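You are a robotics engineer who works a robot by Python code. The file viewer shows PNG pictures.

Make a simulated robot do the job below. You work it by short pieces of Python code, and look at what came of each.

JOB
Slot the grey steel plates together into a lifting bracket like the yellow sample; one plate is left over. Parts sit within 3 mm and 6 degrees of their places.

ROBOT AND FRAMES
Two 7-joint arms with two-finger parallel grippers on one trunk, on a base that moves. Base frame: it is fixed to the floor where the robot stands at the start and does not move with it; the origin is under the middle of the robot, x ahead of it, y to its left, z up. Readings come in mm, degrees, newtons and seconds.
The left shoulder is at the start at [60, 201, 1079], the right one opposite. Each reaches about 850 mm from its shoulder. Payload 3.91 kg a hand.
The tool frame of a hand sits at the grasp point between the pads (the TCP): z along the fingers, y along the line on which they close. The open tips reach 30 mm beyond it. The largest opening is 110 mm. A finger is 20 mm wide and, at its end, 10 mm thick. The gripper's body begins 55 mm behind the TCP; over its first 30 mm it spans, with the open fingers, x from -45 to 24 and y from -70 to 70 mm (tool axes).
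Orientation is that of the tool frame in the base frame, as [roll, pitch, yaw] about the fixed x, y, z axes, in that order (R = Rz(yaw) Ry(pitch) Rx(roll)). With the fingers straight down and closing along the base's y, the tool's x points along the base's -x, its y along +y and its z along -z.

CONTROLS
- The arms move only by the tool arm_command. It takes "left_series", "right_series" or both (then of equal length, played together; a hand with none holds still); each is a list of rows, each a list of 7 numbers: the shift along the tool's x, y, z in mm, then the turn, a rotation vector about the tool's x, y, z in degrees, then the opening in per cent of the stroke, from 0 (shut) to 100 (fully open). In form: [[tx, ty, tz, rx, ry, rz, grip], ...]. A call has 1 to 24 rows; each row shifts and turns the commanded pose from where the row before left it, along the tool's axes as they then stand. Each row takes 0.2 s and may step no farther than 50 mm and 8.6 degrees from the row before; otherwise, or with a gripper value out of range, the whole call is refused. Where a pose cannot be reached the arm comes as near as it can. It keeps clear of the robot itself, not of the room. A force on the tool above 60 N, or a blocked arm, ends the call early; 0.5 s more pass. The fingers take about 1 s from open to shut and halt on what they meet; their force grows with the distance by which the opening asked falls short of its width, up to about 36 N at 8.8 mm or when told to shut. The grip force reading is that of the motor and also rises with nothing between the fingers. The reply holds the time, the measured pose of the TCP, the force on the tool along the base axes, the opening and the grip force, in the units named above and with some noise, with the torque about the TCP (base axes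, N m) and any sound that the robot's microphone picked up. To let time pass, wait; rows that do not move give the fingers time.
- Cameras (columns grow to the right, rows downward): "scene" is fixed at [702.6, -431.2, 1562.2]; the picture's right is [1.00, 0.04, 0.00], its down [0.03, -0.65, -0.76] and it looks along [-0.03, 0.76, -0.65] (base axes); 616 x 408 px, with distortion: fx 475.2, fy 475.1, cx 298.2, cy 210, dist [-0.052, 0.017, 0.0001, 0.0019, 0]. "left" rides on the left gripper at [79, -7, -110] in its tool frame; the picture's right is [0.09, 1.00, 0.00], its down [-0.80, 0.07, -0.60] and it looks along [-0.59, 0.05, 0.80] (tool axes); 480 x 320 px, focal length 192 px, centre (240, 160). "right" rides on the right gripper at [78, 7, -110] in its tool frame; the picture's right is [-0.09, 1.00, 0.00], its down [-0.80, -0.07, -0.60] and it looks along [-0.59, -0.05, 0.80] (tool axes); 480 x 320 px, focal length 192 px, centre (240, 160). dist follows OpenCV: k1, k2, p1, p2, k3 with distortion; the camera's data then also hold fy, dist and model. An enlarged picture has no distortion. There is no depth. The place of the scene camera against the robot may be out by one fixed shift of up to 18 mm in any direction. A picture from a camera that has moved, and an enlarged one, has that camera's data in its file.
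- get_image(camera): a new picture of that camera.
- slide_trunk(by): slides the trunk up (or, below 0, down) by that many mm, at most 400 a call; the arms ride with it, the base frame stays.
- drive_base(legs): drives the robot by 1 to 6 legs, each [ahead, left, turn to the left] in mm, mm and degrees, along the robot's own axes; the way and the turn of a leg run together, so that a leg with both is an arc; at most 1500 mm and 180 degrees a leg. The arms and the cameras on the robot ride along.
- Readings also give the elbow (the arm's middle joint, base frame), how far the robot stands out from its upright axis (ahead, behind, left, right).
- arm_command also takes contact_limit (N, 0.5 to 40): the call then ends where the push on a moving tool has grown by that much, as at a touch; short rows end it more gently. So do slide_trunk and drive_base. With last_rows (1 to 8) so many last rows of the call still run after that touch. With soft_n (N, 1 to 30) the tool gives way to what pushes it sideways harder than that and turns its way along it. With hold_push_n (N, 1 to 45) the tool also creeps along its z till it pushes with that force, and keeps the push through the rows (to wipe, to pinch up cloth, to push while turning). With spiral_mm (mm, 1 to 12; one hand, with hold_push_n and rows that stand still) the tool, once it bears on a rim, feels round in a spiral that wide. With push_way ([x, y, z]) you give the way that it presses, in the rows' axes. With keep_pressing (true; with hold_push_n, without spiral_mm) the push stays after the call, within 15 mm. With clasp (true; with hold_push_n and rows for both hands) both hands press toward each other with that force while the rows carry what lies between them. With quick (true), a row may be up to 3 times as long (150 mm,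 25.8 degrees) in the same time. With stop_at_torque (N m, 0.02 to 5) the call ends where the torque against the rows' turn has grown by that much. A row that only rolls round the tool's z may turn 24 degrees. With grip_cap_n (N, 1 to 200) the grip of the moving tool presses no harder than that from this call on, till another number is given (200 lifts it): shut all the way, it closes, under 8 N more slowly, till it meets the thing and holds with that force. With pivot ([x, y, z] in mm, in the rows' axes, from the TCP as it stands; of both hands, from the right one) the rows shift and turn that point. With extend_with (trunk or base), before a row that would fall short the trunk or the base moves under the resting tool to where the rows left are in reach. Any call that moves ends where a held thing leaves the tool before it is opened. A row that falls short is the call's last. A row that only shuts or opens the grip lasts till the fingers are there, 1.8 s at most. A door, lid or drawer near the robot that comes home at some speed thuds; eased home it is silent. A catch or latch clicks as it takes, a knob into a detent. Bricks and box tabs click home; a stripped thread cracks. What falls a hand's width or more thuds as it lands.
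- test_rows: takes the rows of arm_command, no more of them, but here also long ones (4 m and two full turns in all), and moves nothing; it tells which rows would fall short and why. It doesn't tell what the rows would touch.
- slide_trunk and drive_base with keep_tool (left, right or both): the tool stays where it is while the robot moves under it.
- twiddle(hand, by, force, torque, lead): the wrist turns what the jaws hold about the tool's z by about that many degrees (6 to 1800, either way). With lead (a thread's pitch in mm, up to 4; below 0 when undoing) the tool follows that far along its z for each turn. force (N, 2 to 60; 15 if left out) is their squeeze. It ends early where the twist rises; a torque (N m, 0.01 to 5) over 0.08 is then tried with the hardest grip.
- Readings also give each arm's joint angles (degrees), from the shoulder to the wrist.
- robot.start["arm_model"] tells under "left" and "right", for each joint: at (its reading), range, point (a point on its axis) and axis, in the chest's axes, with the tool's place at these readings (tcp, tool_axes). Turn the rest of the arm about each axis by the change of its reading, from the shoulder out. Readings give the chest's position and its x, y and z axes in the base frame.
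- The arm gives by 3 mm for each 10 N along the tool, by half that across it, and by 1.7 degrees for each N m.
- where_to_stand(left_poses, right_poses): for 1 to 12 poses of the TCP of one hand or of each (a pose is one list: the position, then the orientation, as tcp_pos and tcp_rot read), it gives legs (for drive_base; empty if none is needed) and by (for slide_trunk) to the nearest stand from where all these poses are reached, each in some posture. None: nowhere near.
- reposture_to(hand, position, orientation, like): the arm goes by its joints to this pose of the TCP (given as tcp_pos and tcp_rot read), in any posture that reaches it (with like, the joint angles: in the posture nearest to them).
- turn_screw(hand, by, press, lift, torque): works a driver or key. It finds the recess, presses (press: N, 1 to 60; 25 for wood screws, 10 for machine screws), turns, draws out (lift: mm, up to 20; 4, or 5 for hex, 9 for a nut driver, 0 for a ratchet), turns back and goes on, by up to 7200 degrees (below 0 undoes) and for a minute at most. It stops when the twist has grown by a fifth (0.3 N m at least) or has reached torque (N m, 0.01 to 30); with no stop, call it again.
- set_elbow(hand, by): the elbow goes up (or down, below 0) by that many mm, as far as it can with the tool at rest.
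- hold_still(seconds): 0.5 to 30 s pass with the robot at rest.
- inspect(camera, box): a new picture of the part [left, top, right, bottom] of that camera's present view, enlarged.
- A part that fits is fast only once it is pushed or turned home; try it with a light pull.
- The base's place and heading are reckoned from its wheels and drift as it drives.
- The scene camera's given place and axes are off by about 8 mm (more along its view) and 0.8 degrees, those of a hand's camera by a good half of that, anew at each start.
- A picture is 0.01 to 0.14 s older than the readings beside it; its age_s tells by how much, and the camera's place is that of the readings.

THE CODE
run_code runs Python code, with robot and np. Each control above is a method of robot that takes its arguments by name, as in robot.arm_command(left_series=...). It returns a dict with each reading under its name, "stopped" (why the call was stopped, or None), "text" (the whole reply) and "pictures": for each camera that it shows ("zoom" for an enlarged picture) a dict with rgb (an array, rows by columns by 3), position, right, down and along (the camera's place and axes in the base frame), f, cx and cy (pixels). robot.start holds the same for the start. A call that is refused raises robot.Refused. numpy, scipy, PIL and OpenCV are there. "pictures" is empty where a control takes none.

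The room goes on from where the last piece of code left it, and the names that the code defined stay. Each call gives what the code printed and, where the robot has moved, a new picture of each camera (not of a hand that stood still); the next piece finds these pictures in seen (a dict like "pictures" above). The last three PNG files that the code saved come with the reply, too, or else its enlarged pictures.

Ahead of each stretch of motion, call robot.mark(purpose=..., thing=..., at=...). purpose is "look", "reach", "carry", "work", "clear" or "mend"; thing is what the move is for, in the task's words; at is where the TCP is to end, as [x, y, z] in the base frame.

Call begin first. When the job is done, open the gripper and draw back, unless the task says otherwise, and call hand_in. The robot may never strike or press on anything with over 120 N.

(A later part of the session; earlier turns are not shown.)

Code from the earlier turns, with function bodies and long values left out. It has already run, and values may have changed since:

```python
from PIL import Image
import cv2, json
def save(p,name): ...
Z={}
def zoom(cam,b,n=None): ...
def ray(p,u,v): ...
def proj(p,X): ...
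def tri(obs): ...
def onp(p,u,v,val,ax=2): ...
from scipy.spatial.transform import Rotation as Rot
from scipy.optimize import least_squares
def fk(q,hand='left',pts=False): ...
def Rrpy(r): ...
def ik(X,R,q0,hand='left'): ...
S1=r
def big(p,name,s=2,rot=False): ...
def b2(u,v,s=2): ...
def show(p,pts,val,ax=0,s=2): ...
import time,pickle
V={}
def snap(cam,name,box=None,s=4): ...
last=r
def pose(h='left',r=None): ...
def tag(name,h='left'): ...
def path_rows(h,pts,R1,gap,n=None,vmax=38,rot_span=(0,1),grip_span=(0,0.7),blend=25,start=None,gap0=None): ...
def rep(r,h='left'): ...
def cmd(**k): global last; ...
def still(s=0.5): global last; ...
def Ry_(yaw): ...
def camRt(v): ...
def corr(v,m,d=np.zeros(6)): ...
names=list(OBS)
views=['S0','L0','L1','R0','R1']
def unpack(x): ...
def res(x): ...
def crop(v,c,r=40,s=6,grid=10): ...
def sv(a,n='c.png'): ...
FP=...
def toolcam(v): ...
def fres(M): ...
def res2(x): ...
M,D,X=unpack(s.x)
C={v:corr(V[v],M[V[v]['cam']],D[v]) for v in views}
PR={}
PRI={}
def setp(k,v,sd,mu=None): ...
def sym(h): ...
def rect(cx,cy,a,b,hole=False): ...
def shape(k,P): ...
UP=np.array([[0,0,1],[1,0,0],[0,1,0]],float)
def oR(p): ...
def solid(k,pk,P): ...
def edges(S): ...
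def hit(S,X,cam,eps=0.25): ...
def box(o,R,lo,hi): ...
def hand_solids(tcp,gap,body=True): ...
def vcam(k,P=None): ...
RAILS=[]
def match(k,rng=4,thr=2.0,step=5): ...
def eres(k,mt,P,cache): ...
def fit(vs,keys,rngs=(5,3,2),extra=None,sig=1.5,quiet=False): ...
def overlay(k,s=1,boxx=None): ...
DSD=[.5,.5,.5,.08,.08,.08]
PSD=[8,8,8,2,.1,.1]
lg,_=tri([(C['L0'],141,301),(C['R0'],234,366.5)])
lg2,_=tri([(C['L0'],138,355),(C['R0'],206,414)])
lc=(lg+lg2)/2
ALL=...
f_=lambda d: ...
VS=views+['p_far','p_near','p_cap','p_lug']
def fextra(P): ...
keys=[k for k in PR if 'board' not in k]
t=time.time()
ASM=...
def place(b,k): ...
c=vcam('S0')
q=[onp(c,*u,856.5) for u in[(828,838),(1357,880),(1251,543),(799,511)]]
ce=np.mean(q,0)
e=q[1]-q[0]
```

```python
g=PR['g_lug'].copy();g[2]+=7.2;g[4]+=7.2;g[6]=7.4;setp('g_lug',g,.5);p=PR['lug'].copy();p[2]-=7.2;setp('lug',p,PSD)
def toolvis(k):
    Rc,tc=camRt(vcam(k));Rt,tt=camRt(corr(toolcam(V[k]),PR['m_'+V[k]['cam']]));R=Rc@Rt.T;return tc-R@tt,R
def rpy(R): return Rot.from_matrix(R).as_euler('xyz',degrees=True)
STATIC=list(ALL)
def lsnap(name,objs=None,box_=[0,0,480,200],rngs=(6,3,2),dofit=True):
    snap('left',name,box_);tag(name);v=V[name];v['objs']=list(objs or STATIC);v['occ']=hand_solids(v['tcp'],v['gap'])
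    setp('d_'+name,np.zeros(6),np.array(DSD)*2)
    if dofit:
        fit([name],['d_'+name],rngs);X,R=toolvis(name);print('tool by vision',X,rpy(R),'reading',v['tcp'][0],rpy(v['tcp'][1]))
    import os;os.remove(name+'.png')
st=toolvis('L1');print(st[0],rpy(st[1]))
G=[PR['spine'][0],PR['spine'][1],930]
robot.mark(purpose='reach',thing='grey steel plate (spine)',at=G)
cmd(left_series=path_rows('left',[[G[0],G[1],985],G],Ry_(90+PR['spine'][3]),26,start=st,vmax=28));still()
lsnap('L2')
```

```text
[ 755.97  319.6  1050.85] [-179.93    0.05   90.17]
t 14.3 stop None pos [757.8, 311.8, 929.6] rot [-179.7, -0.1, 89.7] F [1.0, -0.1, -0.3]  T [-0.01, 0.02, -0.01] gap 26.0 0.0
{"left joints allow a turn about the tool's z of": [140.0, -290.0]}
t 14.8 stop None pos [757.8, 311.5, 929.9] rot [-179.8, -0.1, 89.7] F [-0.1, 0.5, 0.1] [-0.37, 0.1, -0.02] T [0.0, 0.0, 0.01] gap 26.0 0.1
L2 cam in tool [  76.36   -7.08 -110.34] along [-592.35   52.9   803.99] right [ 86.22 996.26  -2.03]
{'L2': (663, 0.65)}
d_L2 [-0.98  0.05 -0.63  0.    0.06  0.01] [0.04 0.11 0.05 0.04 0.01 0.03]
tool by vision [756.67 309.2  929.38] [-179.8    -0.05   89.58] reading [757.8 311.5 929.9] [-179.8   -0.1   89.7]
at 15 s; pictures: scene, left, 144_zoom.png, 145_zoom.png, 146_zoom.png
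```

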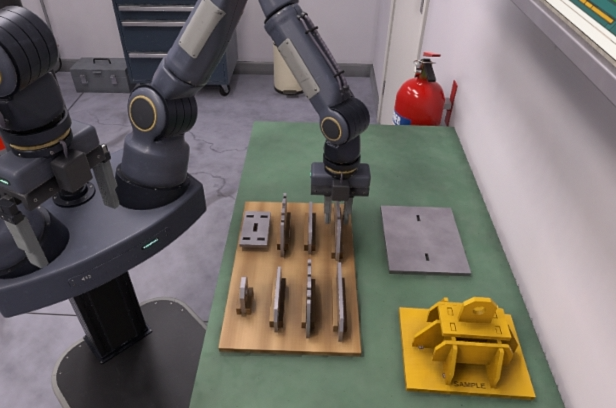

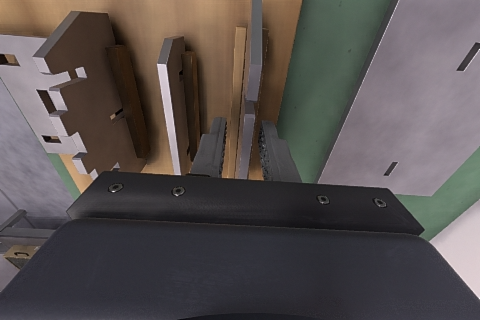

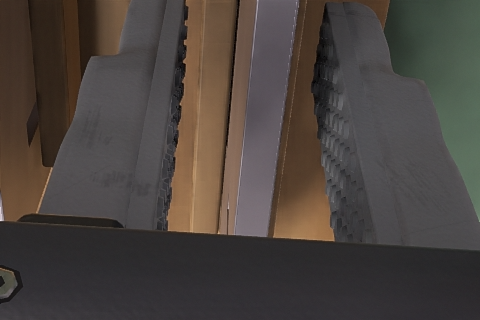

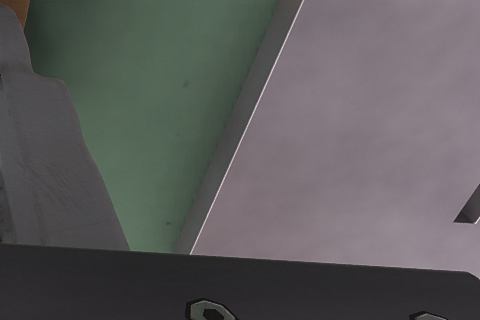

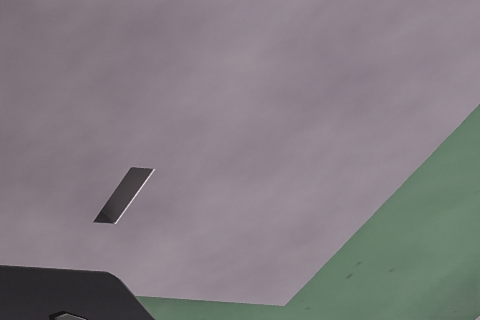

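```python
def allextra(vs):
    def f(P):
        r=fextra(P)
        for k in vs:
            if 'tcp' not in V[k] or V[k].get('dk',k)!=k: continue
            Rc,tc=camRt(vcam(k,P));Rt,tt=camRt(corr(toolcam(V[k]),P['m_'+V[k]['cam']]));R=Rc@Rt.T;X=tc-R@tt
            r+=list((X-V[k]['tcp'][0])/.8)+list(Rot.from_matrix(R@V[k]['tcp'][1].T).as_rotvec(degrees=True)/.12)
        return r
    return f
VS.append('L2');PRI['d_L2']=(np.zeros(6),np.array(DSD))
keys=[k for k in PR if 'board' not in k and not k.startswith('y_')]
fit(VS,keys,(3,2),allextra(VS),quiet=True)
for k in['m_left','fing','base','spine','d_L0','d_L1','d_L2','g_spine']:print(k,PR[k])
st=toolvis('L2');print(st[0],rpy(st[1]))
dx=PR['spine'][0]-st[0][0];print(dx)
cmd(left_series=[[0,dx,0,0,0,0,12],[0,0,0,0,0,0,0]]);still()
lsnap('L3',objs=[o for o in STATIC if o[1]!='spine'])
setp('h1',PR['spine'],[3,3,3,2,2,2]);V['L3']['objs'].append(('spine','h1'));fit(['L3'],['h1'],(8,4,2))
sv(overlay('L3',.75))
```

```text
{'S0': (1446, 0.25), 'L0': (1022, 0.24), 'L1': (1181, 0.24), 'R0': (1203, 0.26), 'R1': (1044, 0.26), 'p_far': (489, 0.25), 'p_near': (236, 0.24), 'p_cap': (337, 0.24), 'p_lug': (142, 0.23), 'L2': (739, 0.35)}
m_left [-1.81  4.43  5.55  0.49 -0.19  0.21 -0.05]
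fing [1.28 0.04 9.49]
base [942.   312.96 857.16  -0.76   0.03  -0.06]
spine [758.01 309.58 868.62  -0.18  -0.03   0.06]
d_L0 [-0.56 -0.25  0.27  0.03  0.03 -0.04]
d_L1 [ 0.51  0.26 -0.26  0.07 -0.    0.03]
d_L2 [-0.47  0.51 -0.31  0.04  0.05  0.06]
g_spine [ 5.91 85.   24.66 56.96 69.27 35.03  3.5  34.24 60.05  9.97  9.17]
[757.26 309.73 929.65] [-179.81   -0.09   89.64]
0.7515847114688086
t 15.9 stop None pos [758.3, 310.8, 930.0] rot [180.0, -0.1, 89.7] F [0.2, 1.6, 1.3]  T [-0.01, 0.02, 0.0] gap 5.8 35.9
{"left joints allow a turn about the tool's z of": [140.0, -290.0]}
t 16.4 stop None pos [758.4, 310.7, 930.0] rot [180.0, -0.2, 89.7] F [-0.7, 1.7, -0.2] [-0.59, 0.99, 0.43] T [-0.23, -0.01, -0.01] gap 5.8 36.2
L3 cam in tool [  79.04   -7.61 -108.92] along [-591.36   50.18  804.84] right [ 87.61 996.15   2.41]
{'L3': (982, 0.49)}
d_L3 [ 1.19  0.31  0.36 -0.19 -0.12 -0.03] [0.06 0.07 0.03 0.02 0.01 0.01]
tool by vision [758.83 311.12 929.2 ] [-179.93   -0.02   89.63] reading [758.4 310.7 930. ] [180.   -0.2  89.7]
{'L3': (1206, 0.5)}
h1 [758.71 310.13 867.15  -0.25   0.59   0.18] [0.09 0.57 0.5  0.08 0.45 0.05]
at 16 s; pictures: scene, left, c.png
```

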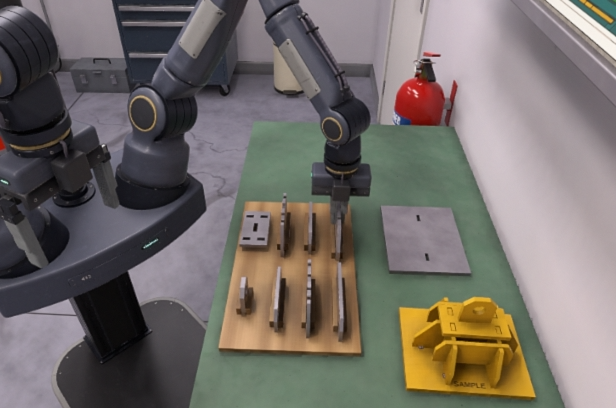

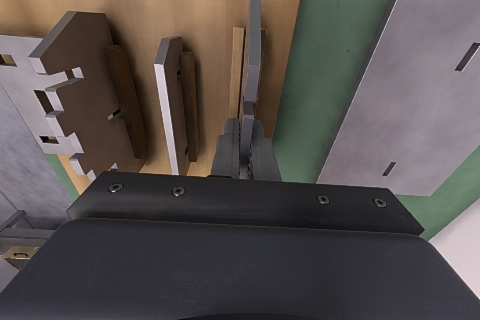

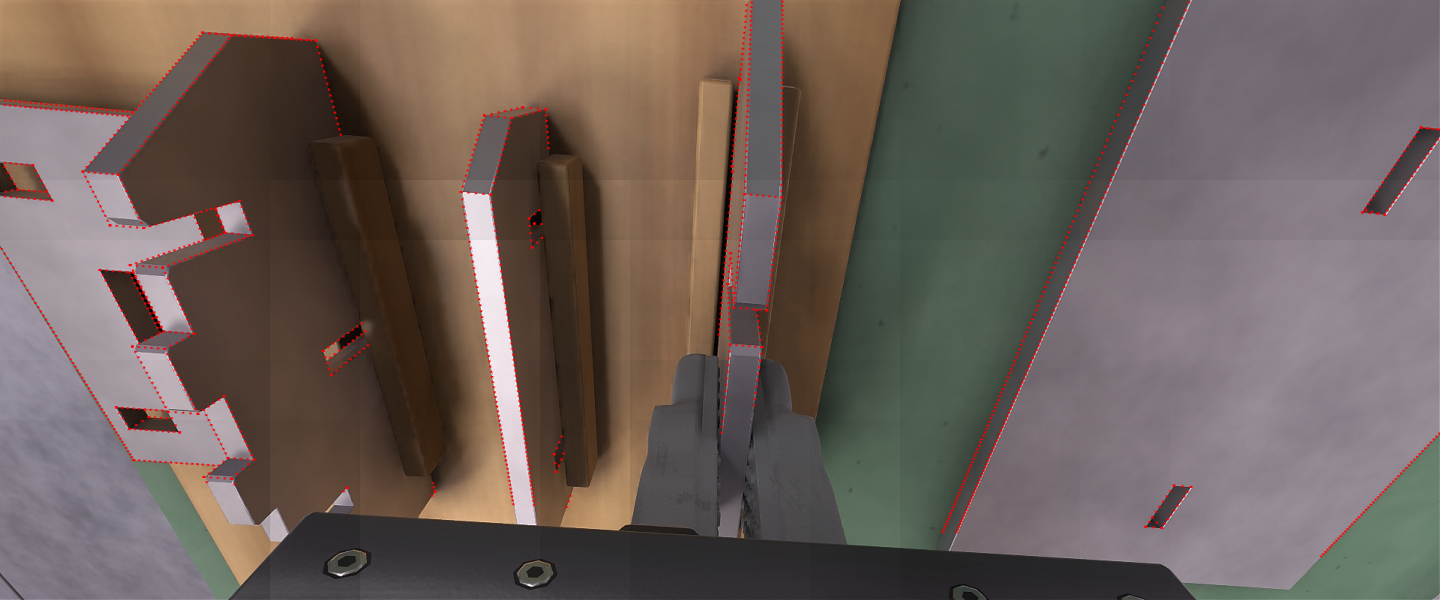

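```python
def tool_for(st,hp,tp):
    Rd=oR(tp)@oR(hp).T;return tp[:3]+Rd@(st[0]-hp[:3]),Rd@st[1]
def ppose(X,R):
    e=rpy(R);return np.r_[X,e[2],e[0],e[1]]
def carried(st0,hp,st1):
    Rd=st1[1]@st0[1].T;return ppose(st1[0]+Rd@(hp[:3]-st0[0]),Rd@oR(hp))
st0=toolvis('L3');hp=np.array([758.7,310.0,868.5,-.25,0,.1])
tp=place(PR['base'],'spine');tp[2]+=13.5
Xt,Rt=tool_for(st0,hp,tp);print(Xt,rpy(Rt))
robot.mark(purpose='carry',thing='grey steel plate (spine)',at=list(Xt-[0,0,13.5]))
cmd(left_series=path_rows('left',[st0[0]+[0,0,58],Xt+[0,0,56],Xt],Rt,0,start=st0,vmax=24,rot_span=(.2,.8),blend=27));still()
STATIC.remove(('spine','spine'))
import os
def others(name,objs,sbox=[375,160,478,280],rbox=[370,140,480,235]):
    occ=hand_solids(pose(),last['left_finger_gap']);X,R=pose();occ+=[box(X,R,[0,-35,-200],[105,25,-85])]
    v=snap('scene',name+'s',sbox,s=6);v.update(dk='S0',objs=list(objs),occ=occ)
    v=snap('right',name+'r',rbox,s=6);v.update(objs=list(objs),occ=occ+hand_solids(pose('right'),110))
    for k in['position','right','down','along']: v[k]=V['R1'][k]
    setp('d_'+name+'r',PR['d_R1'],[.7,.7,.7,.1,.1,.1])
    for n in'sr':os.remove(name+n+'.png')
def panel(name,lb=[560,0,1400,720]):
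    a=[overlay(name+'s'),overlay(name+'r'),overlay(name,1,lb)];h=max(x.shape[0] for x in a)
    sv(np.hstack([np.pad(x,((0,h-x.shape[0]),(0,4),(0,0))) for x in a]))
lsnap('L4',dofit=False)
setp('h2',carried(st0,hp,pose()),[2,2,2,.5,.5,.5]);objs=STATIC+[('spine','h2')];V['L4']['objs']=objs
others('L4',objs)
fit(['L4','L4s','L4r'],['d_L4','d_L4r','h2'],(8,4,2));print(toolvis('L4')[0],rpy(toolvis('L4')[1]),'pred',carried(st0,hp,toolvis('L4')),'target',tp);panel('L4')
```

```text
[942.04 314.08 931.36] [179.97  -0.02  89.12]
t 20.1 stop None pos [942.6, 312.1, 932.5] rot [179.7, -0.2, 89.3] F [-0.5, 0.2, -5.1]  T [0.01, 0.0, -0.04] gap 5.8 35.8
{"left joints allow a turn about the tool's z of": [110.0, -270.0]}
t 20.6 stop None pos [942.5, 312.1, 932.1] rot [179.7, -0.1, 89.3] F [0.8, -0.6, -4.4] [-0.3, -0.2, -5.1] T [0.01, -0.03, -0.03] gap 5.8 35.8
L4 cam in tool [  79.21   -6.39 -110.  ] along [-591.29   50.1   804.94] right [ 86.58 996.22   1.57]
{'L4': (302, 0.28), 'L4s': (320, 0.28), 'L4r': (214, 0.27)}
d_L4 [ 0.33  0.85  0.1   0.1   0.12 -0.06] [0.21 0.28 0.16 0.09 0.06 0.03]
d_L4r [ 0.15 -0.26  0.71  0.04 -0.    0.04] [0.61 0.61 0.62 0.06 0.05 0.05]
h2 [942.95 312.12 870.99  -0.63  -0.01  -0.03] [0.06 0.19 0.16 0.05 0.11 0.07]
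[942.81 313.77 931.71] [179.97  -0.22  89.14] pred [942.78 312.86 871.    -0.74   0.2   -0.  ] target [942.   312.96 870.66  -0.76   0.     0.  ]
at 21 s; pictures: scene, left
```

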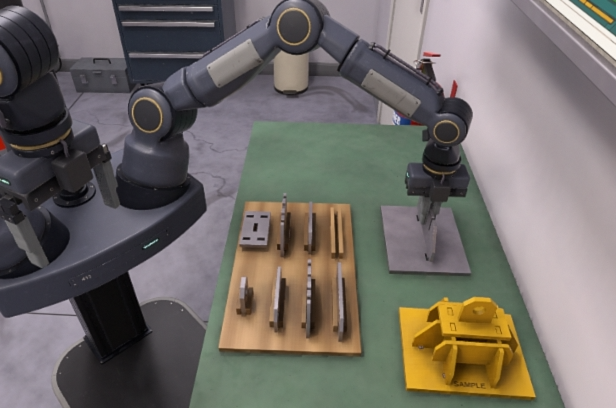

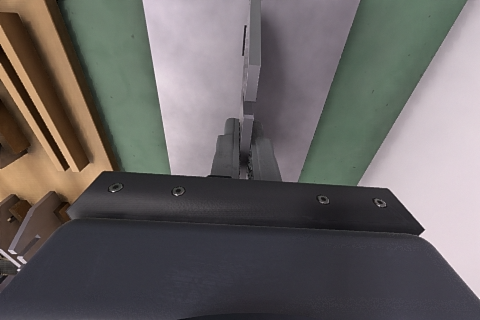

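```python
NI=[0]
def sv(a,n=None):
    NI[0]+=1;Image.fromarray(a).save('v%03d.png'%NI[0])
panel('L4')
```

```text
at 21 s; pictures: none, as the robot has not moved
```

```python
print(os.getcwd(),[f for f in os.listdir('.') if 'zoom' not in f])
```

```text
/workdir/runs/start0 ['p_cap.png', 'h_l.png', 'now.json', '.link', '.new', 'a.png', 'R0.png', 'base.png', 'r_l.png', '.mark', 'c.png', 'L1.png', 'sample.png', 'r_far.png', 'p_near.png', '.shown', 's2.png', 'Rf.png', 'd.png', 'e.png', 'h_r.png', 'printed.txt', 'r_near.png', 'rack.png', 'pics', 'S0.png', 'v001.png', 'p_far.png', 'R1.png', 'L0.png', 'b.png']
at 21 s; pictures: none, as the robot has not moved
```

View /workdir/runs/start0/v001.png

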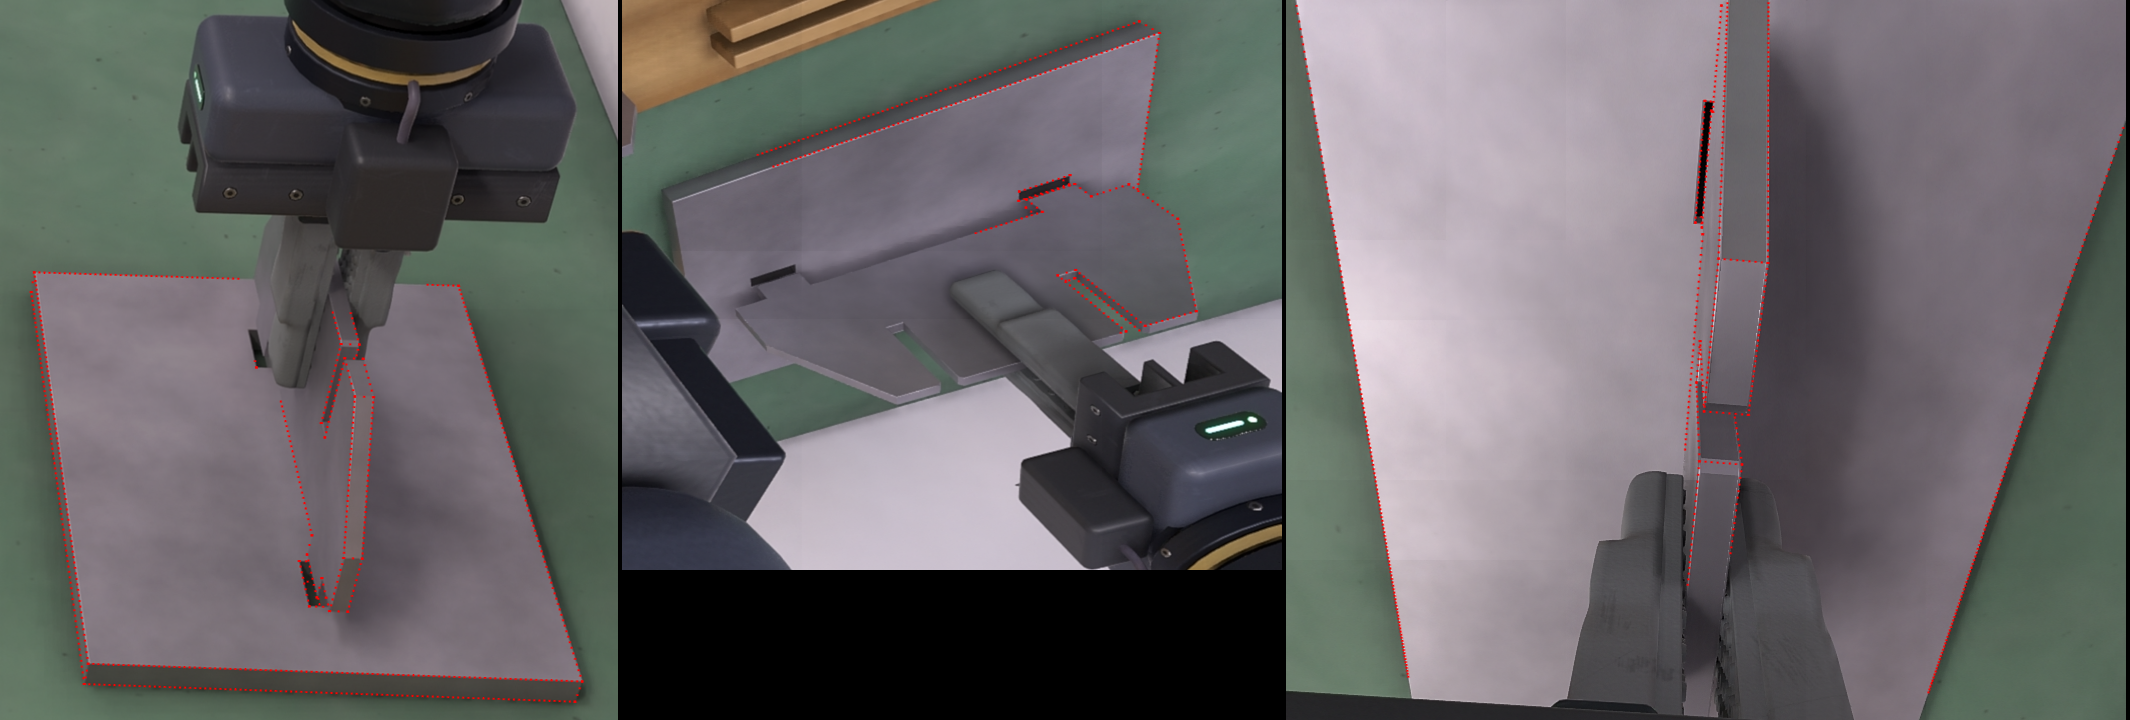

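```python
def sv(a,n=None):
    if a.shape[1]>1600: a=cv2.resize(a,None,fx=1600/a.shape[1],fy=1600/a.shape[1],interpolation=cv2.INTER_AREA)
    NI[0]+=1;Image.fromarray(a).save('v%03d.png'%NI[0])
c=vcam('L4r');poly=np.array([(-10,222),(48,228),(108,325),(100,345),(173,455),(135,522),(190,580),(-10,580)],float)
Rc,tc=camRt(c);ROCC=([(poly-[c['cx'],c['cy']])/c['f']*250],.1,Rc,tc+Rc[:,2]*250)
def hand_solids(tcp,gap,body=True):
    X,R=tcp;g=gap/2;S=[]
    for s in(-1,1): S+=[box(X,R,[-13,s*(g+.1),-60],[14,s*(g+13),33]),box(X,R,[-14,s*(g+.1),-60],[15,s*(g+20),10])]
    if body:S+=[box(X,R,[-27,-75,-260],[26,75,-53]),box(X,R,[-55,-22,-120],[0,22,-55])]
    return S
def others(name,objs,sbox=[375,160,478,280],rbox=[370,140,480,235]):
    occ=hand_solids(pose(),last['left_finger_gap']);X,R=pose();occ+=[box(X,R,[0,-35,-200],[105,25,-85])]
    v=snap('scene',name+'s',sbox,s=6);v.update(dk='S0',objs=list(objs),occ=occ)
    v=snap('right',name+'r',rbox,s=6);v.update(objs=list(objs),occ=occ+[ROCC])
    for k in['position','right','down','along']: v[k]=V['R1'][k]
    setp('d_'+name+'r',PR['d_R1'],[.5,.5,.5,.1,.1,.1])
    for n in'sr':os.remove(name+n+'.png')
CNT=[4]
def measure(kind,guess,target,rngs=(6,3,2),sd=[2,2,2,.5,.5,.5],free=(),show=True):
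    CNT[0]+=1;n='L%d'%CNT[0];h='h'+n
    lsnap(n,dofit=False);setp(h,guess,sd);objs=STATIC+[(kind,h)];V[n]['objs']=objs;others(n,objs)
    fit([n,n+'s',n+'r'],['d_'+n,'d_'+n+'r',h]+list(free),rngs,quiet=True);st=toolvis(n)
    print(n,'tool',st[0],rpy(st[1]),'part',PR[h],'\n  part-target',PR[h]-target)
    for k in free: print('  ',k,PR[k])
    if show:panel(n)
    return st,PR[h].copy()
V['L4r']['occ']=V['L4s']['occ']+[ROCC];fit(['L4','L4s','L4r'],['d_L4','d_L4r','h2'],(3,2))
st,hp=toolvis('L4'),PR['h2'].copy();T=place(PR['base'],'spine')
def step_to(st,hp,tp,n=2,gap=0,**k):
    Xt,Rt=tool_for(st,hp,tp);return cmd(left_series=path_rows('left',[Xt],Rt,gap,start=st,n=n),**k)
step_to(st,hp,T+[0,0,11,0,0,0]);still()
st,hp=measure('spine',T+[0,0,11,0,0,0],T)
```

```text
{'L4': (303, 0.28), 'L4s': (324, 0.27), 'L4r': (445, 0.28)}
d_L4 [ 0.44  0.98  0.07  0.07  0.15 -0.06] [0.2  0.26 0.16 0.09 0.06 0.03]
d_L4r [ 0.23 -0.28  0.79  0.05  0.01  0.04] [0.52 0.53 0.56 0.04 0.05 0.05]
h2 [942.98 312.33 870.77  -0.63   0.1   -0.  ] [0.06 0.14 0.13 0.05 0.08 0.07]
t 21.2 stop None pos [941.0, 314.0, 929.7] rot [179.7, -0.2, 89.3] F [-0.4, 0.2, -4.9]  T [0.0, 0.01, 0.04] gap 5.8 36.0
{"left joints allow a turn about the tool's z of": [110.0, -270.0]}
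t 21.7 stop None pos [941.0, 314.0, 929.8] rot [179.7, -0.1, 89.3] F [0.0, -1.3, -5.1] [0.15, 0.24, -5.04] T [0.01, -0.02, -0.01] gap 5.8 36.3
L5 cam in tool [  78.01   -6.68 -109.7 ] along [-590.9    49.09  805.24] right [ 86.48 996.32   2.77]
{'L5': (267, 0.45), 'L5s': (317, 0.26), 'L5r': (427, 0.24)}
L5 tool [941.24 313.93 930.07] [179.85  -0.28  89.04] part [941.61 313.29 868.95  -0.66   0.04  -0.07] 
  part-target [-0.4   0.33 11.79  0.1   0.04 -0.07]
at 22 s; pictures: scene, v002.png
```

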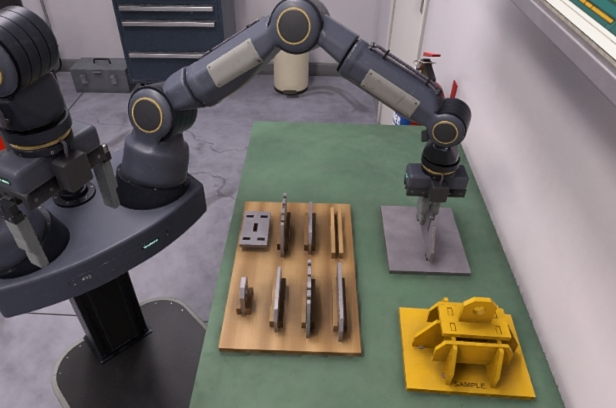

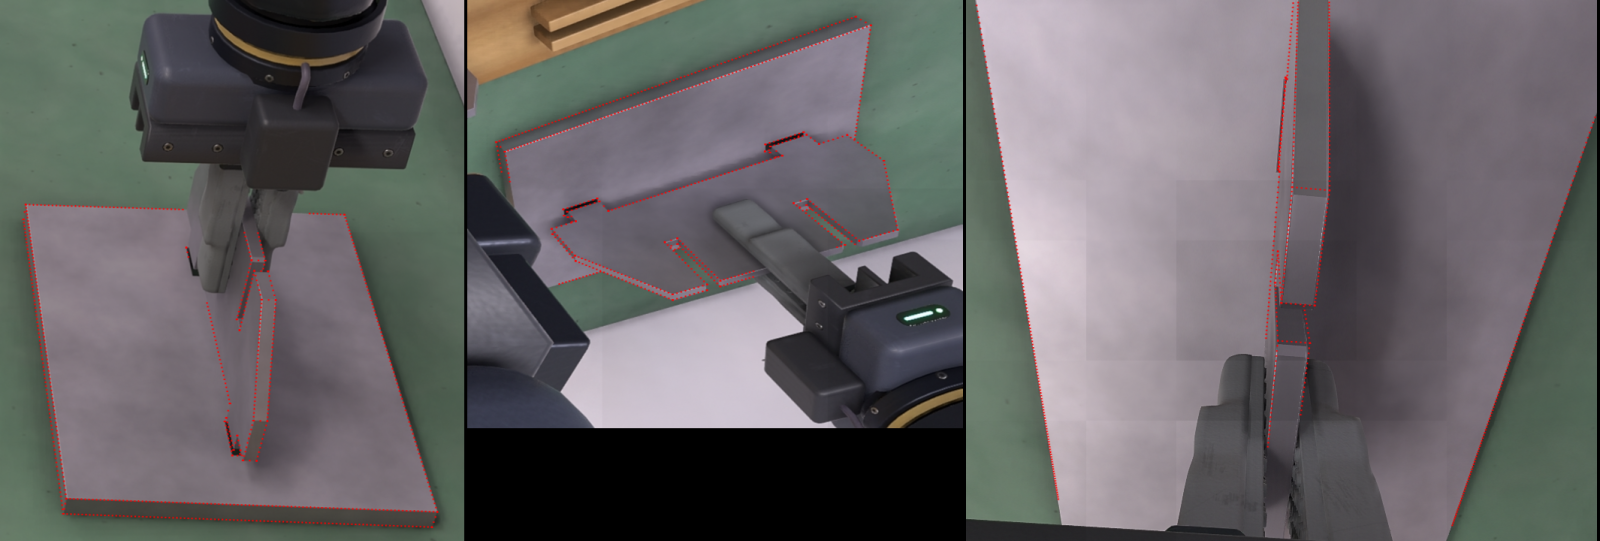

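```python
def insert(st,hp,T,extra=1.5,k=.8,lim=8,first=.7,dz=3):
    tp=hp+k*(T-hp);tp[2]=hp[2]-first;Xt,Rt=tool_for(st,hp,tp)
    rows=path_rows('left',[Xt],Rt,0,start=st,n=1);d=tp[2]-T[2]+extra
    steps=[1.0,1.5];n=int(np.ceil((d-2.5)/dz));steps+=[(d-2.5)/n]*n
    rows+=[list(Rt.T@[0,0,-s])+[0,0,0,0] for s in steps]
    return cmd(left_series=rows,contact_limit=lim)
p0=pose();insert(st,hp,T);still()
st,hp=measure('spine',carried(p0,hp,pose()),T,rngs=(8,4,2))
```

```text
t 23.4 stop None pos [941.2, 315.5, 918.1] rot [179.8, -0.1, 89.0] F [1.5, 1.0, 2.2]  T [-0.04, -0.06, 0.07] gap 5.8 36.3
{"left joints allow a turn about the tool's z of": [110.0, -270.0]}
t 23.9 stop None pos [941.1, 315.6, 918.0] rot [179.9, -0.1, 89.1] F [0.9, 0.9, 2.4] [1.42, 0.53, 2.26] T [0.06, -0.07, 0.17] gap 5.8 36.5
L6 cam in tool [  76.3    -6.4  -111.18] along [-593.85   51.11  802.96] right [ 84.97 996.39  -0.61]
{'L6': (280, 0.34), 'L6s': (287, 0.26), 'L6r': (371, 0.24)}
L6 tool [941.7  313.82 918.37] [179.94   0.03  88.85] part [941.79 312.62 857.5   -0.96   0.01  -0.05] 
  part-target [-0.21 -0.33  0.34 -0.2   0.01 -0.05]
at 24 s; pictures: scene, left, v003.png
```

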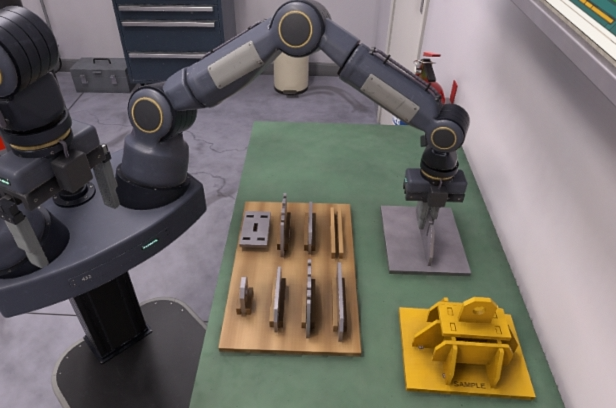

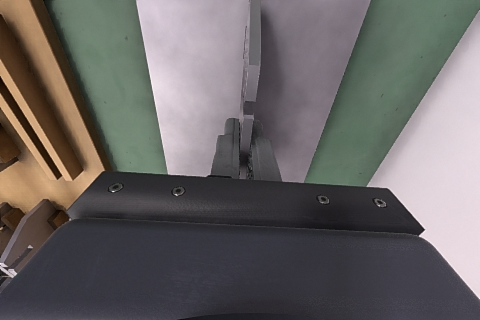

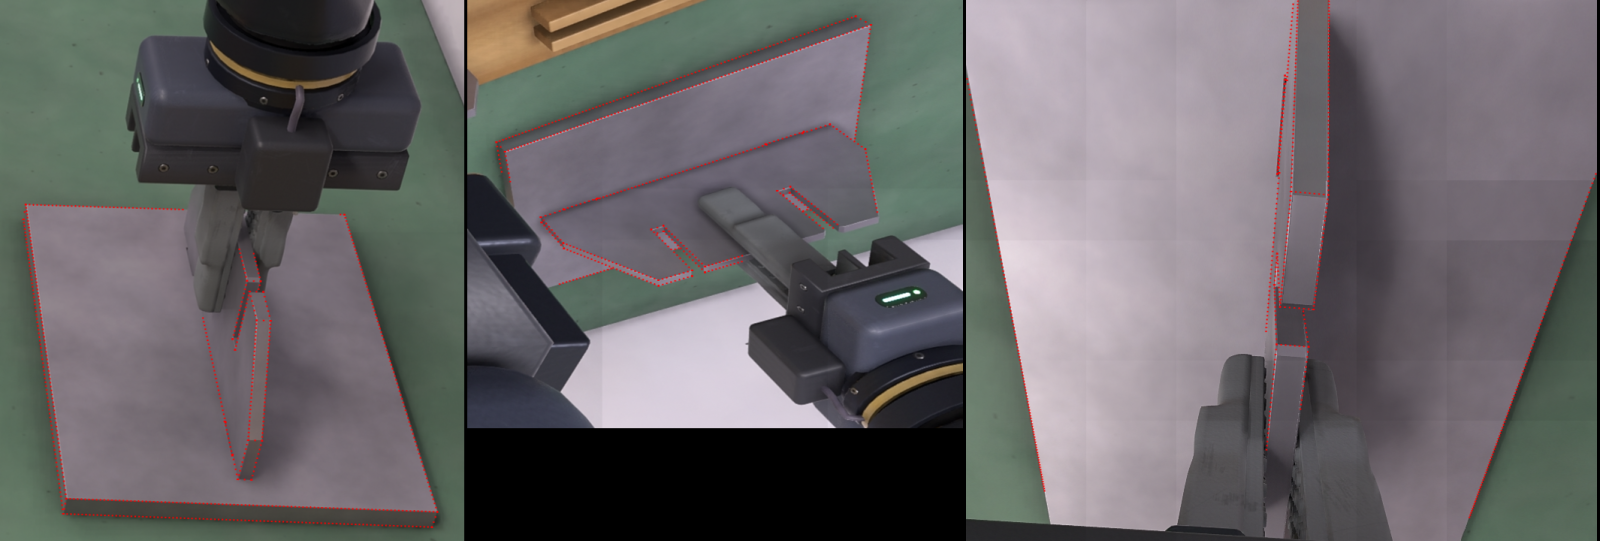

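```python
setp('a_spine',hp,[1,1,.3,.5,.2,1]);STATIC.append(('spine','a_spine'))
def release_and_go(st,G,Rg,zc,gap=26,thing='',prev='',gap1=None):
    robot.mark(purpose='clear',thing=prev,at=list(st[0]))
    cmd(left_series=[[0,0,0,0,0,0,gap/1.1]])
    robot.mark(purpose='reach',thing=thing,at=list(G))
    rows=path_rows('left',[[st[0][0],st[0][1],zc],[G[0],G[1],zc],G],Rg,gap,start=st,vmax=30,rot_span=(.2,.78),blend=32)
    if gap1:
        for r_ in rows[int(len(rows)*.38):]: r_[6]=gap1/1.1
    t=robot.test_rows(left_series=rows)['text'];print(len(rows),t)
    if 'every row' in t: cmd(left_series=rows);still()
def grasp_pose(k,off,z):
    Rg=Ry_(90+PR[k][3]);G=np.r_[PR[k][:2],z]-off*Rg[:,0];return G,Rg
G,Rg=grasp_pose('f1',19,922)
release_and_go((st[0]-[0,0,1],st[1]),G,Rg,1000,thing='grey steel plate (first rib)',prev='grey steel plate (spine)')
def look():
    CNT[0]+=1;n='L%d'%CNT[0];lsnap(n);sv(overlay(n,.75));return n
n=look();print(G,rpy(Rg))
```

```text
t 25.1 stop None pos [941.6, 315.1, 917.9] rot [179.9, 0.0, 89.0] F [0.1, -0.9, 0.0] [-0.24, 0.3, -1.26] T [0.01, 0.0, 0.0] gap 25.9 0.0
{"left joints allow a turn about the tool's z of": [110.0, -270.0]}
20 every row is in reach
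t 29.7 stop None pos [646.4, 289.5, 920.0] rot [-180.0, -0.1, 89.9] F [0.0, -0.4, -0.7]  T [0.04, -0.04, -0.02] gap 25.9 0.1
{"left joints allow a turn about the tool's z of": [160.0, -290.0]}
t 30.2 stop None pos [646.4, 289.3, 920.4] rot [179.9, 0.0, 89.9] F [-0.3, -0.8, -0.3] [-0.01, 0.24, -0.03] T [-0.01, -0.01, -0.01] gap 25.9 0.1
L7 cam in tool [  79.19   -6.24 -110.81] along [-590.41   50.42  805.59] right [ 88.24 996.15   2.24]
{'L7': (1050, 0.5)}
d_L7 [-0.42 -0.22  0.28  0.1  -0.08  0.01] [0.04 0.07 0.04 0.03 0.02 0.02]
tool by vision [646.62 290.01 920.95] [-179.98   -0.18   89.9 ] reading [646.4 289.3 920.4] [179.9   0.   89.9]
[647.87 290.9  922.  ] [180.     0.    89.82]
at 30 s; pictures: scene, left, v004.png
```

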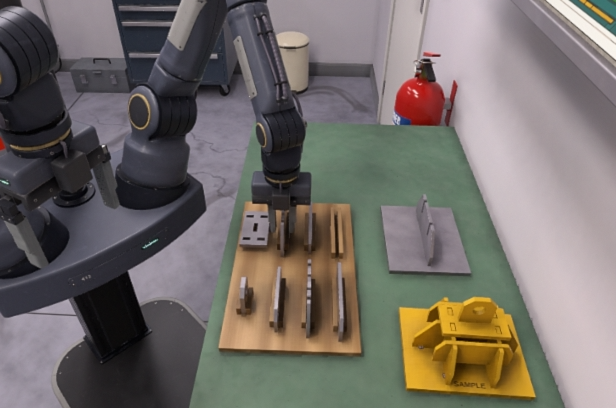

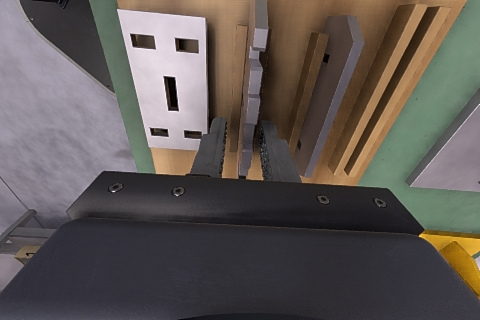

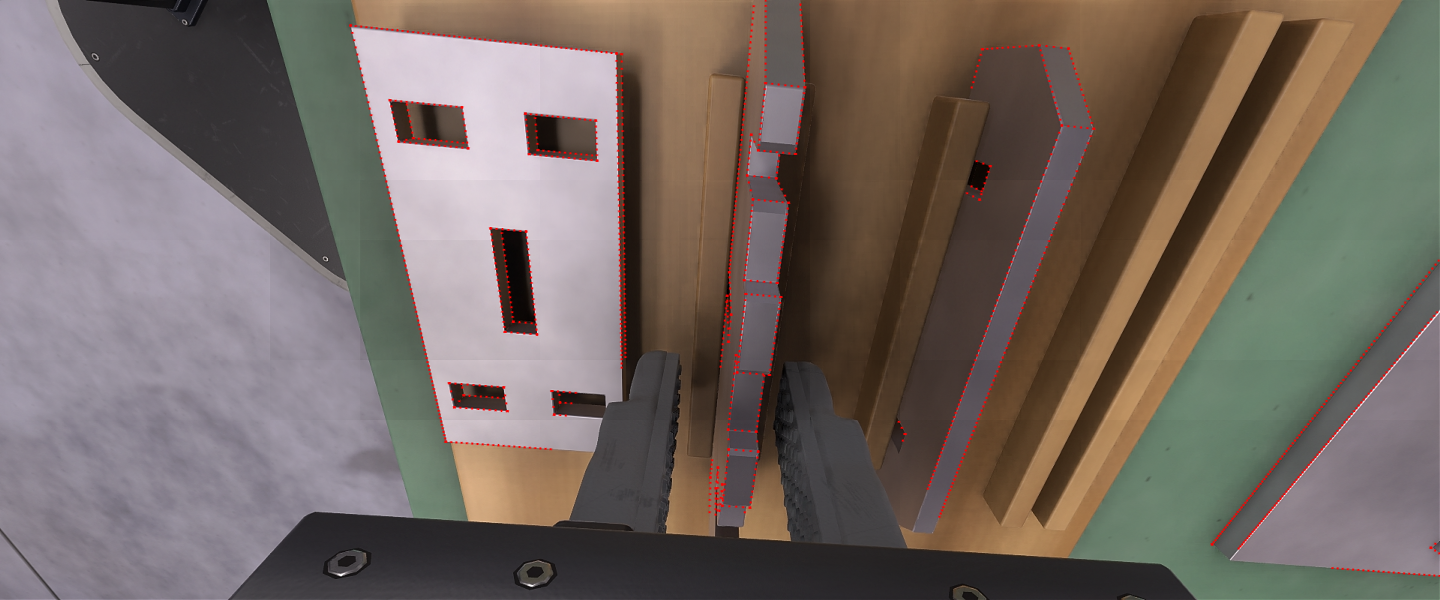

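```python
VS.append(n)
others('A1',STATIC);fit(['A1s','A1r'],['d_A1r','a_spine'],(4,2))
def grip(n,k,kind):
    st=toolvis(n);dx=(PR[k][:3]-st[0])@Ry_(90+PR[k][3])[:,1];print('dx',dx)
    cmd(left_series=[[0,dx*.8,0,0,0,0,12],[0,0,0,0,0,0,0]]);still()
    STATIC.remove((kind,k));CNT[0]+=1;m='L%d'%CNT[0];lsnap(m)
    setp('h'+m,PR[k],[2,.3,.2,1,.1,1]);V[m]['objs'].append((kind,'h'+m));fit([m],['h'+m],(6,3,2))
    return toolvis(m),PR['h'+m].copy()
def carry(st0,hp,tp,zc,thing,down,vmax=30):
    Xt,Rt=tool_for(st0,hp,tp);print(Xt,rpy(Rt))
    robot.mark(purpose='carry',thing=thing,at=list(Xt-[0,0,down]))
    rows=path_rows('left',[np.r_[st0[0][:2],zc],np.r_[Xt[:2],zc],Xt],Rt,0,start=st0,vmax=vmax,rot_span=(.14,.92),blend=30)
    t=robot.test_rows(left_series=rows)['text'];A=np.array(rows);print(len(rows),t,np.linalg.norm(A[:,:3],axis=1).max(),np.linalg.norm(A[:,3:6],axis=1).max())
    assert 'every row' in t
    cmd(left_series=rows);still()
st0,hp0=grip(n,'f1','rib')
assert 4.5<last['left_finger_gap']<7
T=place(np.r_[PR['a_spine'][:2],PR['base'][2],PR['a_spine'][3],0,0],'ribA');print(T)
carry(st0,hp0,T+[0,0,75,0,0,0],1022,'grey steel plate (first rib)',75)
st,hp=measure('rib',carried(st0,hp0,pose()),T,rngs=(10,6,3,2),free=('a_spine',))
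```

```text
{'A1s': (448, 0.25), 'A1r': (385, 0.26)}
d_A1r [ 0.22 -0.25  0.47  0.02 -0.01  0.04] [0.43 0.44 0.45 0.06 0.04 0.05]
a_spine [942.   312.36 857.54  -1.01  -0.01   0.08] [0.09 0.21 0.15 0.04 0.09 0.08]
dx 1.2494723950950992
t 31.4 stop None pos [648.4, 290.4, 920.1] rot [-180.0, -0.1, 89.9] F [-0.5, -1.4, 3.1]  T [0.03, -0.03, 0.02] gap 6.1 36.3
{"left joints allow a turn about the tool's z of": [160.0, -290.0]}
t 31.9 stop None pos [648.3, 290.7, 920.1] rot [179.9, -0.1, 89.9] F [0.9, -1.2, 1.6] [0.43, -0.87, 1.7] T [0.33, -0.01, 0.01] gap 6.1 36.2
L8 cam in tool [  78.68   -6.94 -110.38] along [-591.31   51.42  804.86] right [ 88.74 996.05   1.49]
{'L8': (707, 0.49)}
d_L8 [ 0.07 -0.06  0.79 -0.05  0.06 -0.08] [0.08 0.14 0.06 0.05 0.02 0.02]
tool by vision [648.07 290.64 920.98] [-179.89   -0.06   89.84] reading [648.3 290.7 920.1] [179.9  -0.1  89.9]
{'L8': (1071, 0.5)}
hL8 [647.84 310.16 859.08  -0.07  -0.06   0.28] [0.06 0.1  0.13 0.05 0.08 0.04]
[942.61 347.36 857.16  88.99   0.     0.  ]
[962.2  346.97 994.04] [179.83  -0.12 178.91]
19 every row is in reach 29.920597872392687 7.957842153595778
t 36.7 stop None pos [963.3, 347.4, 994.4] rot [-180.0, -0.1, 178.8] F [0.8, 0.3, -4.2]  T [0.01, -0.08, 0.02] gap 6.1 36.1
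{"left joints allow a turn about the tool's z of": [200.0, -180.0]}
t 37.2 stop None pos [963.4, 347.4, 994.4] rot [-180.0, -0.1, 178.8] F [0.0, 0.1, -4.1] [0.08, 0.07, -3.85] T [0.0, -0.06, 0.0] gap 6.1 36.1
L9 cam in tool [  78.38   -6.04 -109.96] along [-592.46   51.49  803.97] right [ 89.07 995.95   1.86]
{'L9': (719, 0.49), 'L9s': (738, 0.26), 'L9r': (587, 0.25)}
L9 tool [963.87 347.64 994.83] [-179.92   -0.02  178.73] part [944.41 347.89 933.08  88.83  -0.15   0.16] 
  part-target [ 1.8   0.53 75.92 -0.17 -0.15  0.16]
   a_spine [942.   312.41 857.56  -1.02  -0.01   0.11]
at 37 s; pictures: scene, left, v005.png
```

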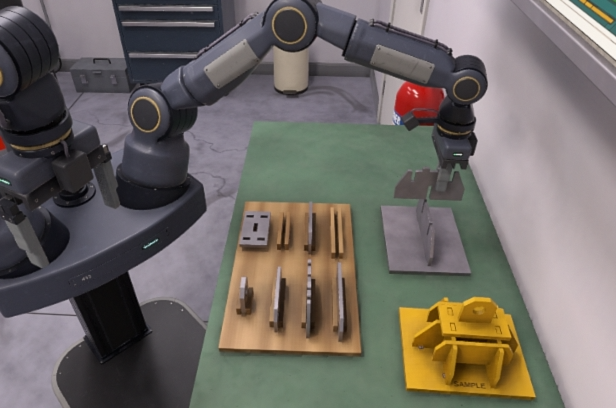

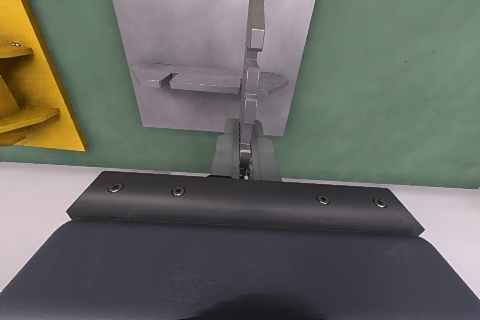

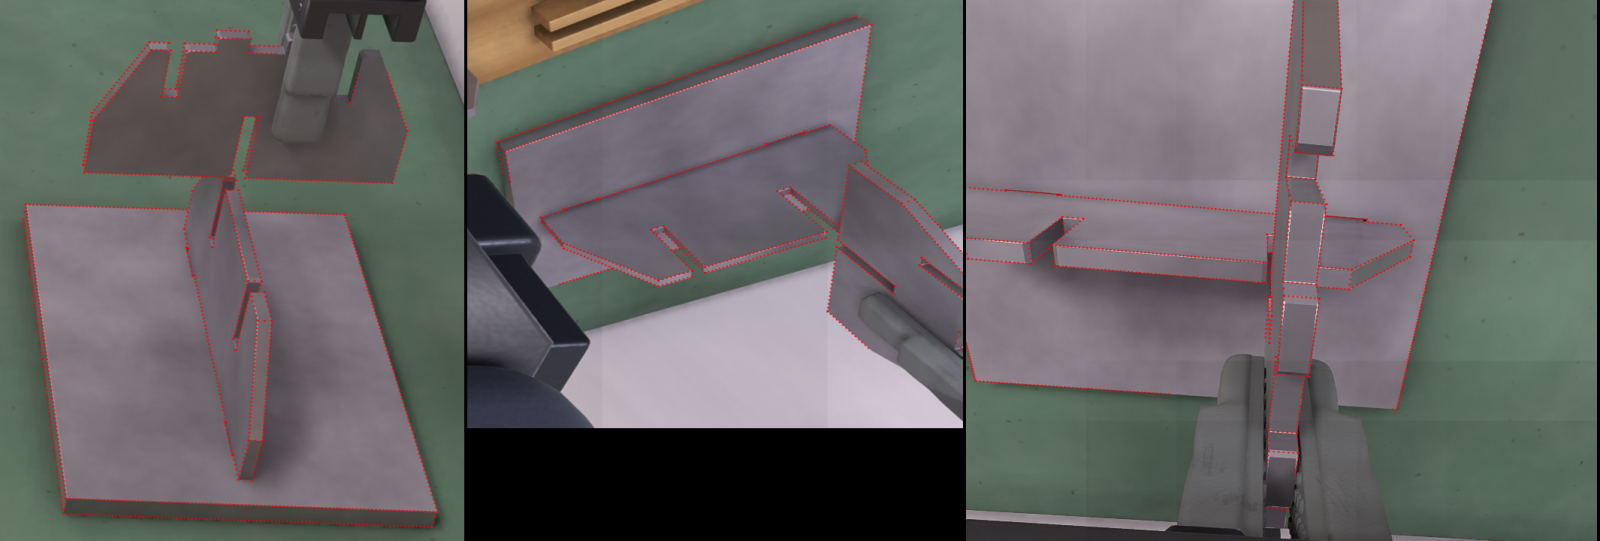

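```python
def lower(st,hp,T,h,first=2.5,k=1.0,lim=6,dz=4.8):
    tp=hp+k*(T-hp);tp[2]=hp[2]-first;Xt,Rt=tool_for(st,hp,tp)
    rows=path_rows('left',[Xt],Rt,0,start=st,n=1);d=tp[2]-T[2]-h
    steps=[1.5,2.0];n=int(np.ceil((d-5.5)/dz));steps+=[(d-5.5)/n]*n+[2.0]
    rows+=[list(Rt.T@[0,0,-s])+[0,0,0,0] for s in steps]
    return cmd(left_series=rows,contact_limit=lim)
T[0]+=.08
p0=pose();lower(st,hp,T,38);still()
st,hp=measure('rib',carried(p0,hp,pose()),T,rngs=(10,6,3,2),free=('a_spine',))
```

```text
t 39.9 stop None pos [961.4, 344.5, 957.1] rot [179.6, 0.0, 178.8] F [0.1, 0.4, -3.4]  T [-0.01, -0.07, 0.01] gap 6.1 35.9
{"left joints allow a turn about the tool's z of": [200.0, -180.0]}
t 40.4 stop None pos [961.4, 344.5, 957.2] rot [179.6, 0.0, 178.8] F [0.2, 0.3, -4.2] [-0.16, -0.33, -4.17] T [0.04, -0.07, -0.01] gap 6.1 36.1
L10 cam in tool [  78.07   -6.27 -109.85] along [-591.33   51.78  804.78] right [ 86.58 996.23  -0.65]
{'L10': (741, 0.49), 'L10s': (645, 0.25), 'L10r': (565, 0.26)}
L10 tool [961.26 346.23 956.68] [179.5    0.07 178.74] part [941.8  347.08 895.09  88.81  -0.09  -0.44] 
  part-target [-0.89 -0.28 37.93 -0.18 -0.09 -0.44]
   a_spine [942.02 312.32 857.69  -1.04  -0.01   0.05]
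at 40 s; pictures: scene, left, v006.png
```

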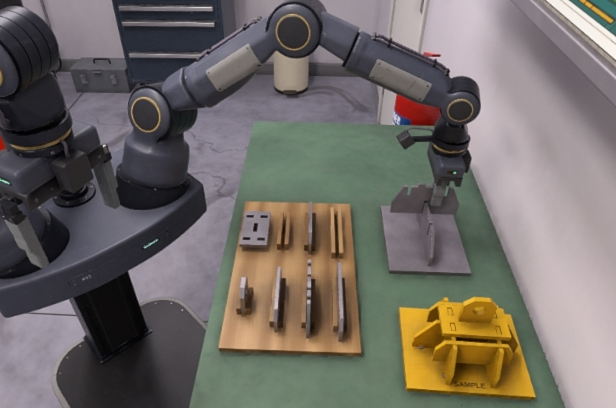

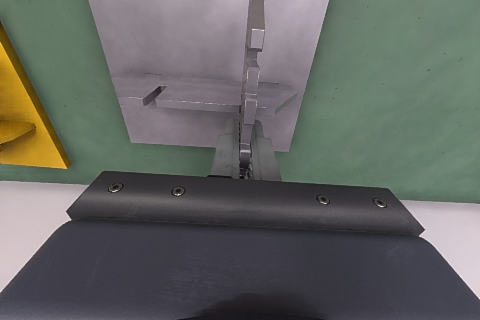

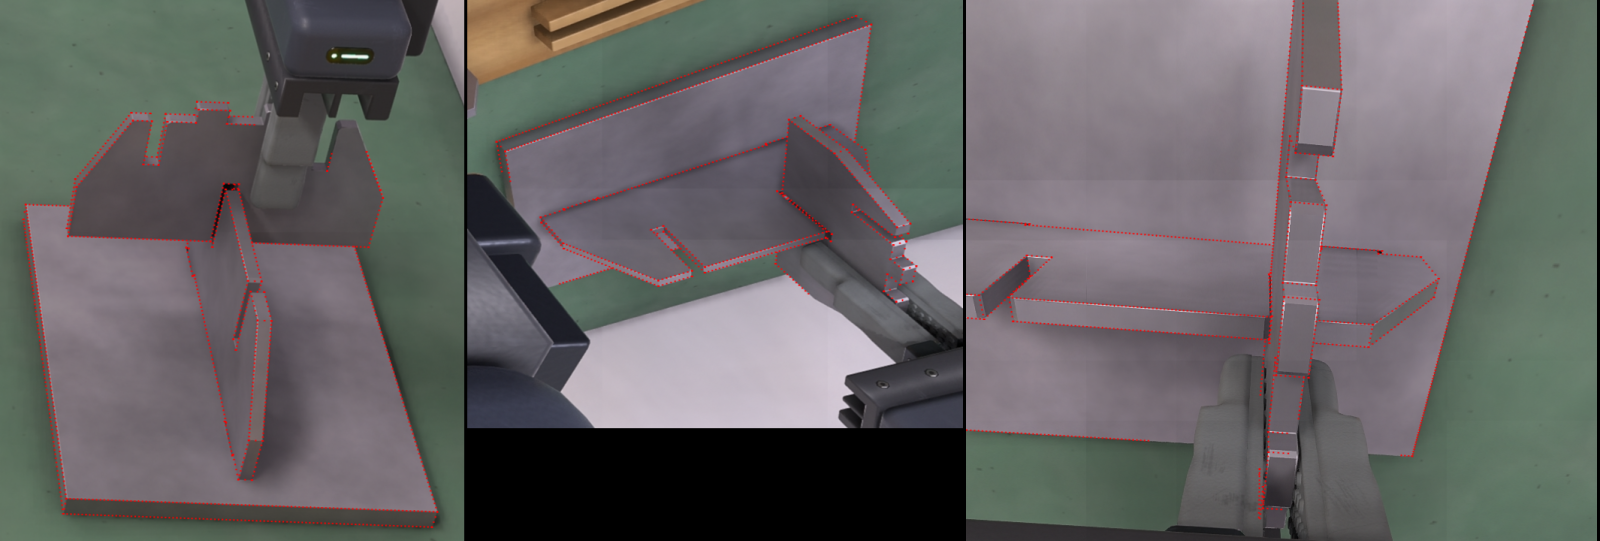

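```python
T[0]-=.08
p0=pose();insert(st,hp,T,k=.85,dz=4.5,first=.5);still()
st,hp=measure('rib',carried(p0,hp,pose()),T,rngs=(10,6,3,2),free=('a_spine',))
```

```text
t 43.1 stop None pos [960.6, 346.8, 918.7] rot [-179.8, -0.1, 179.2] F [1.3, 0.9, 0.8]  T [0.01, 0.05, 0.0] gap 6.1 36.4
{"left joints allow a turn about the tool's z of": [200.0, -180.0]}
t 43.6 stop None pos [960.4, 346.8, 918.7] rot [-179.9, -0.1, 179.2] F [2.2, 0.3, -0.7] [1.47, 0.63, 0.65] T [0.01, -0.02, 0.01] gap 6.1 35.9
L11 cam in tool [  78.1    -7.38 -110.65] along [-591.4    55.75  804.47] right [ 90.91 995.83  -2.08]
{'L11': (780, 0.39), 'L11s': (615, 0.27), 'L11r': (549, 0.3)}
L11 tool [961.32 347.51 919.2 ] [179.98   0.01 179.19] part [941.69 347.7  857.34  89.32   0.06   0.02] 
  part-target [-0.92  0.34  0.17  0.33  0.06  0.02]
   a_spine [941.76 312.5  857.81  -0.71   0.13   0.05]
at 44 s; pictures: scene, left, v007.png
```

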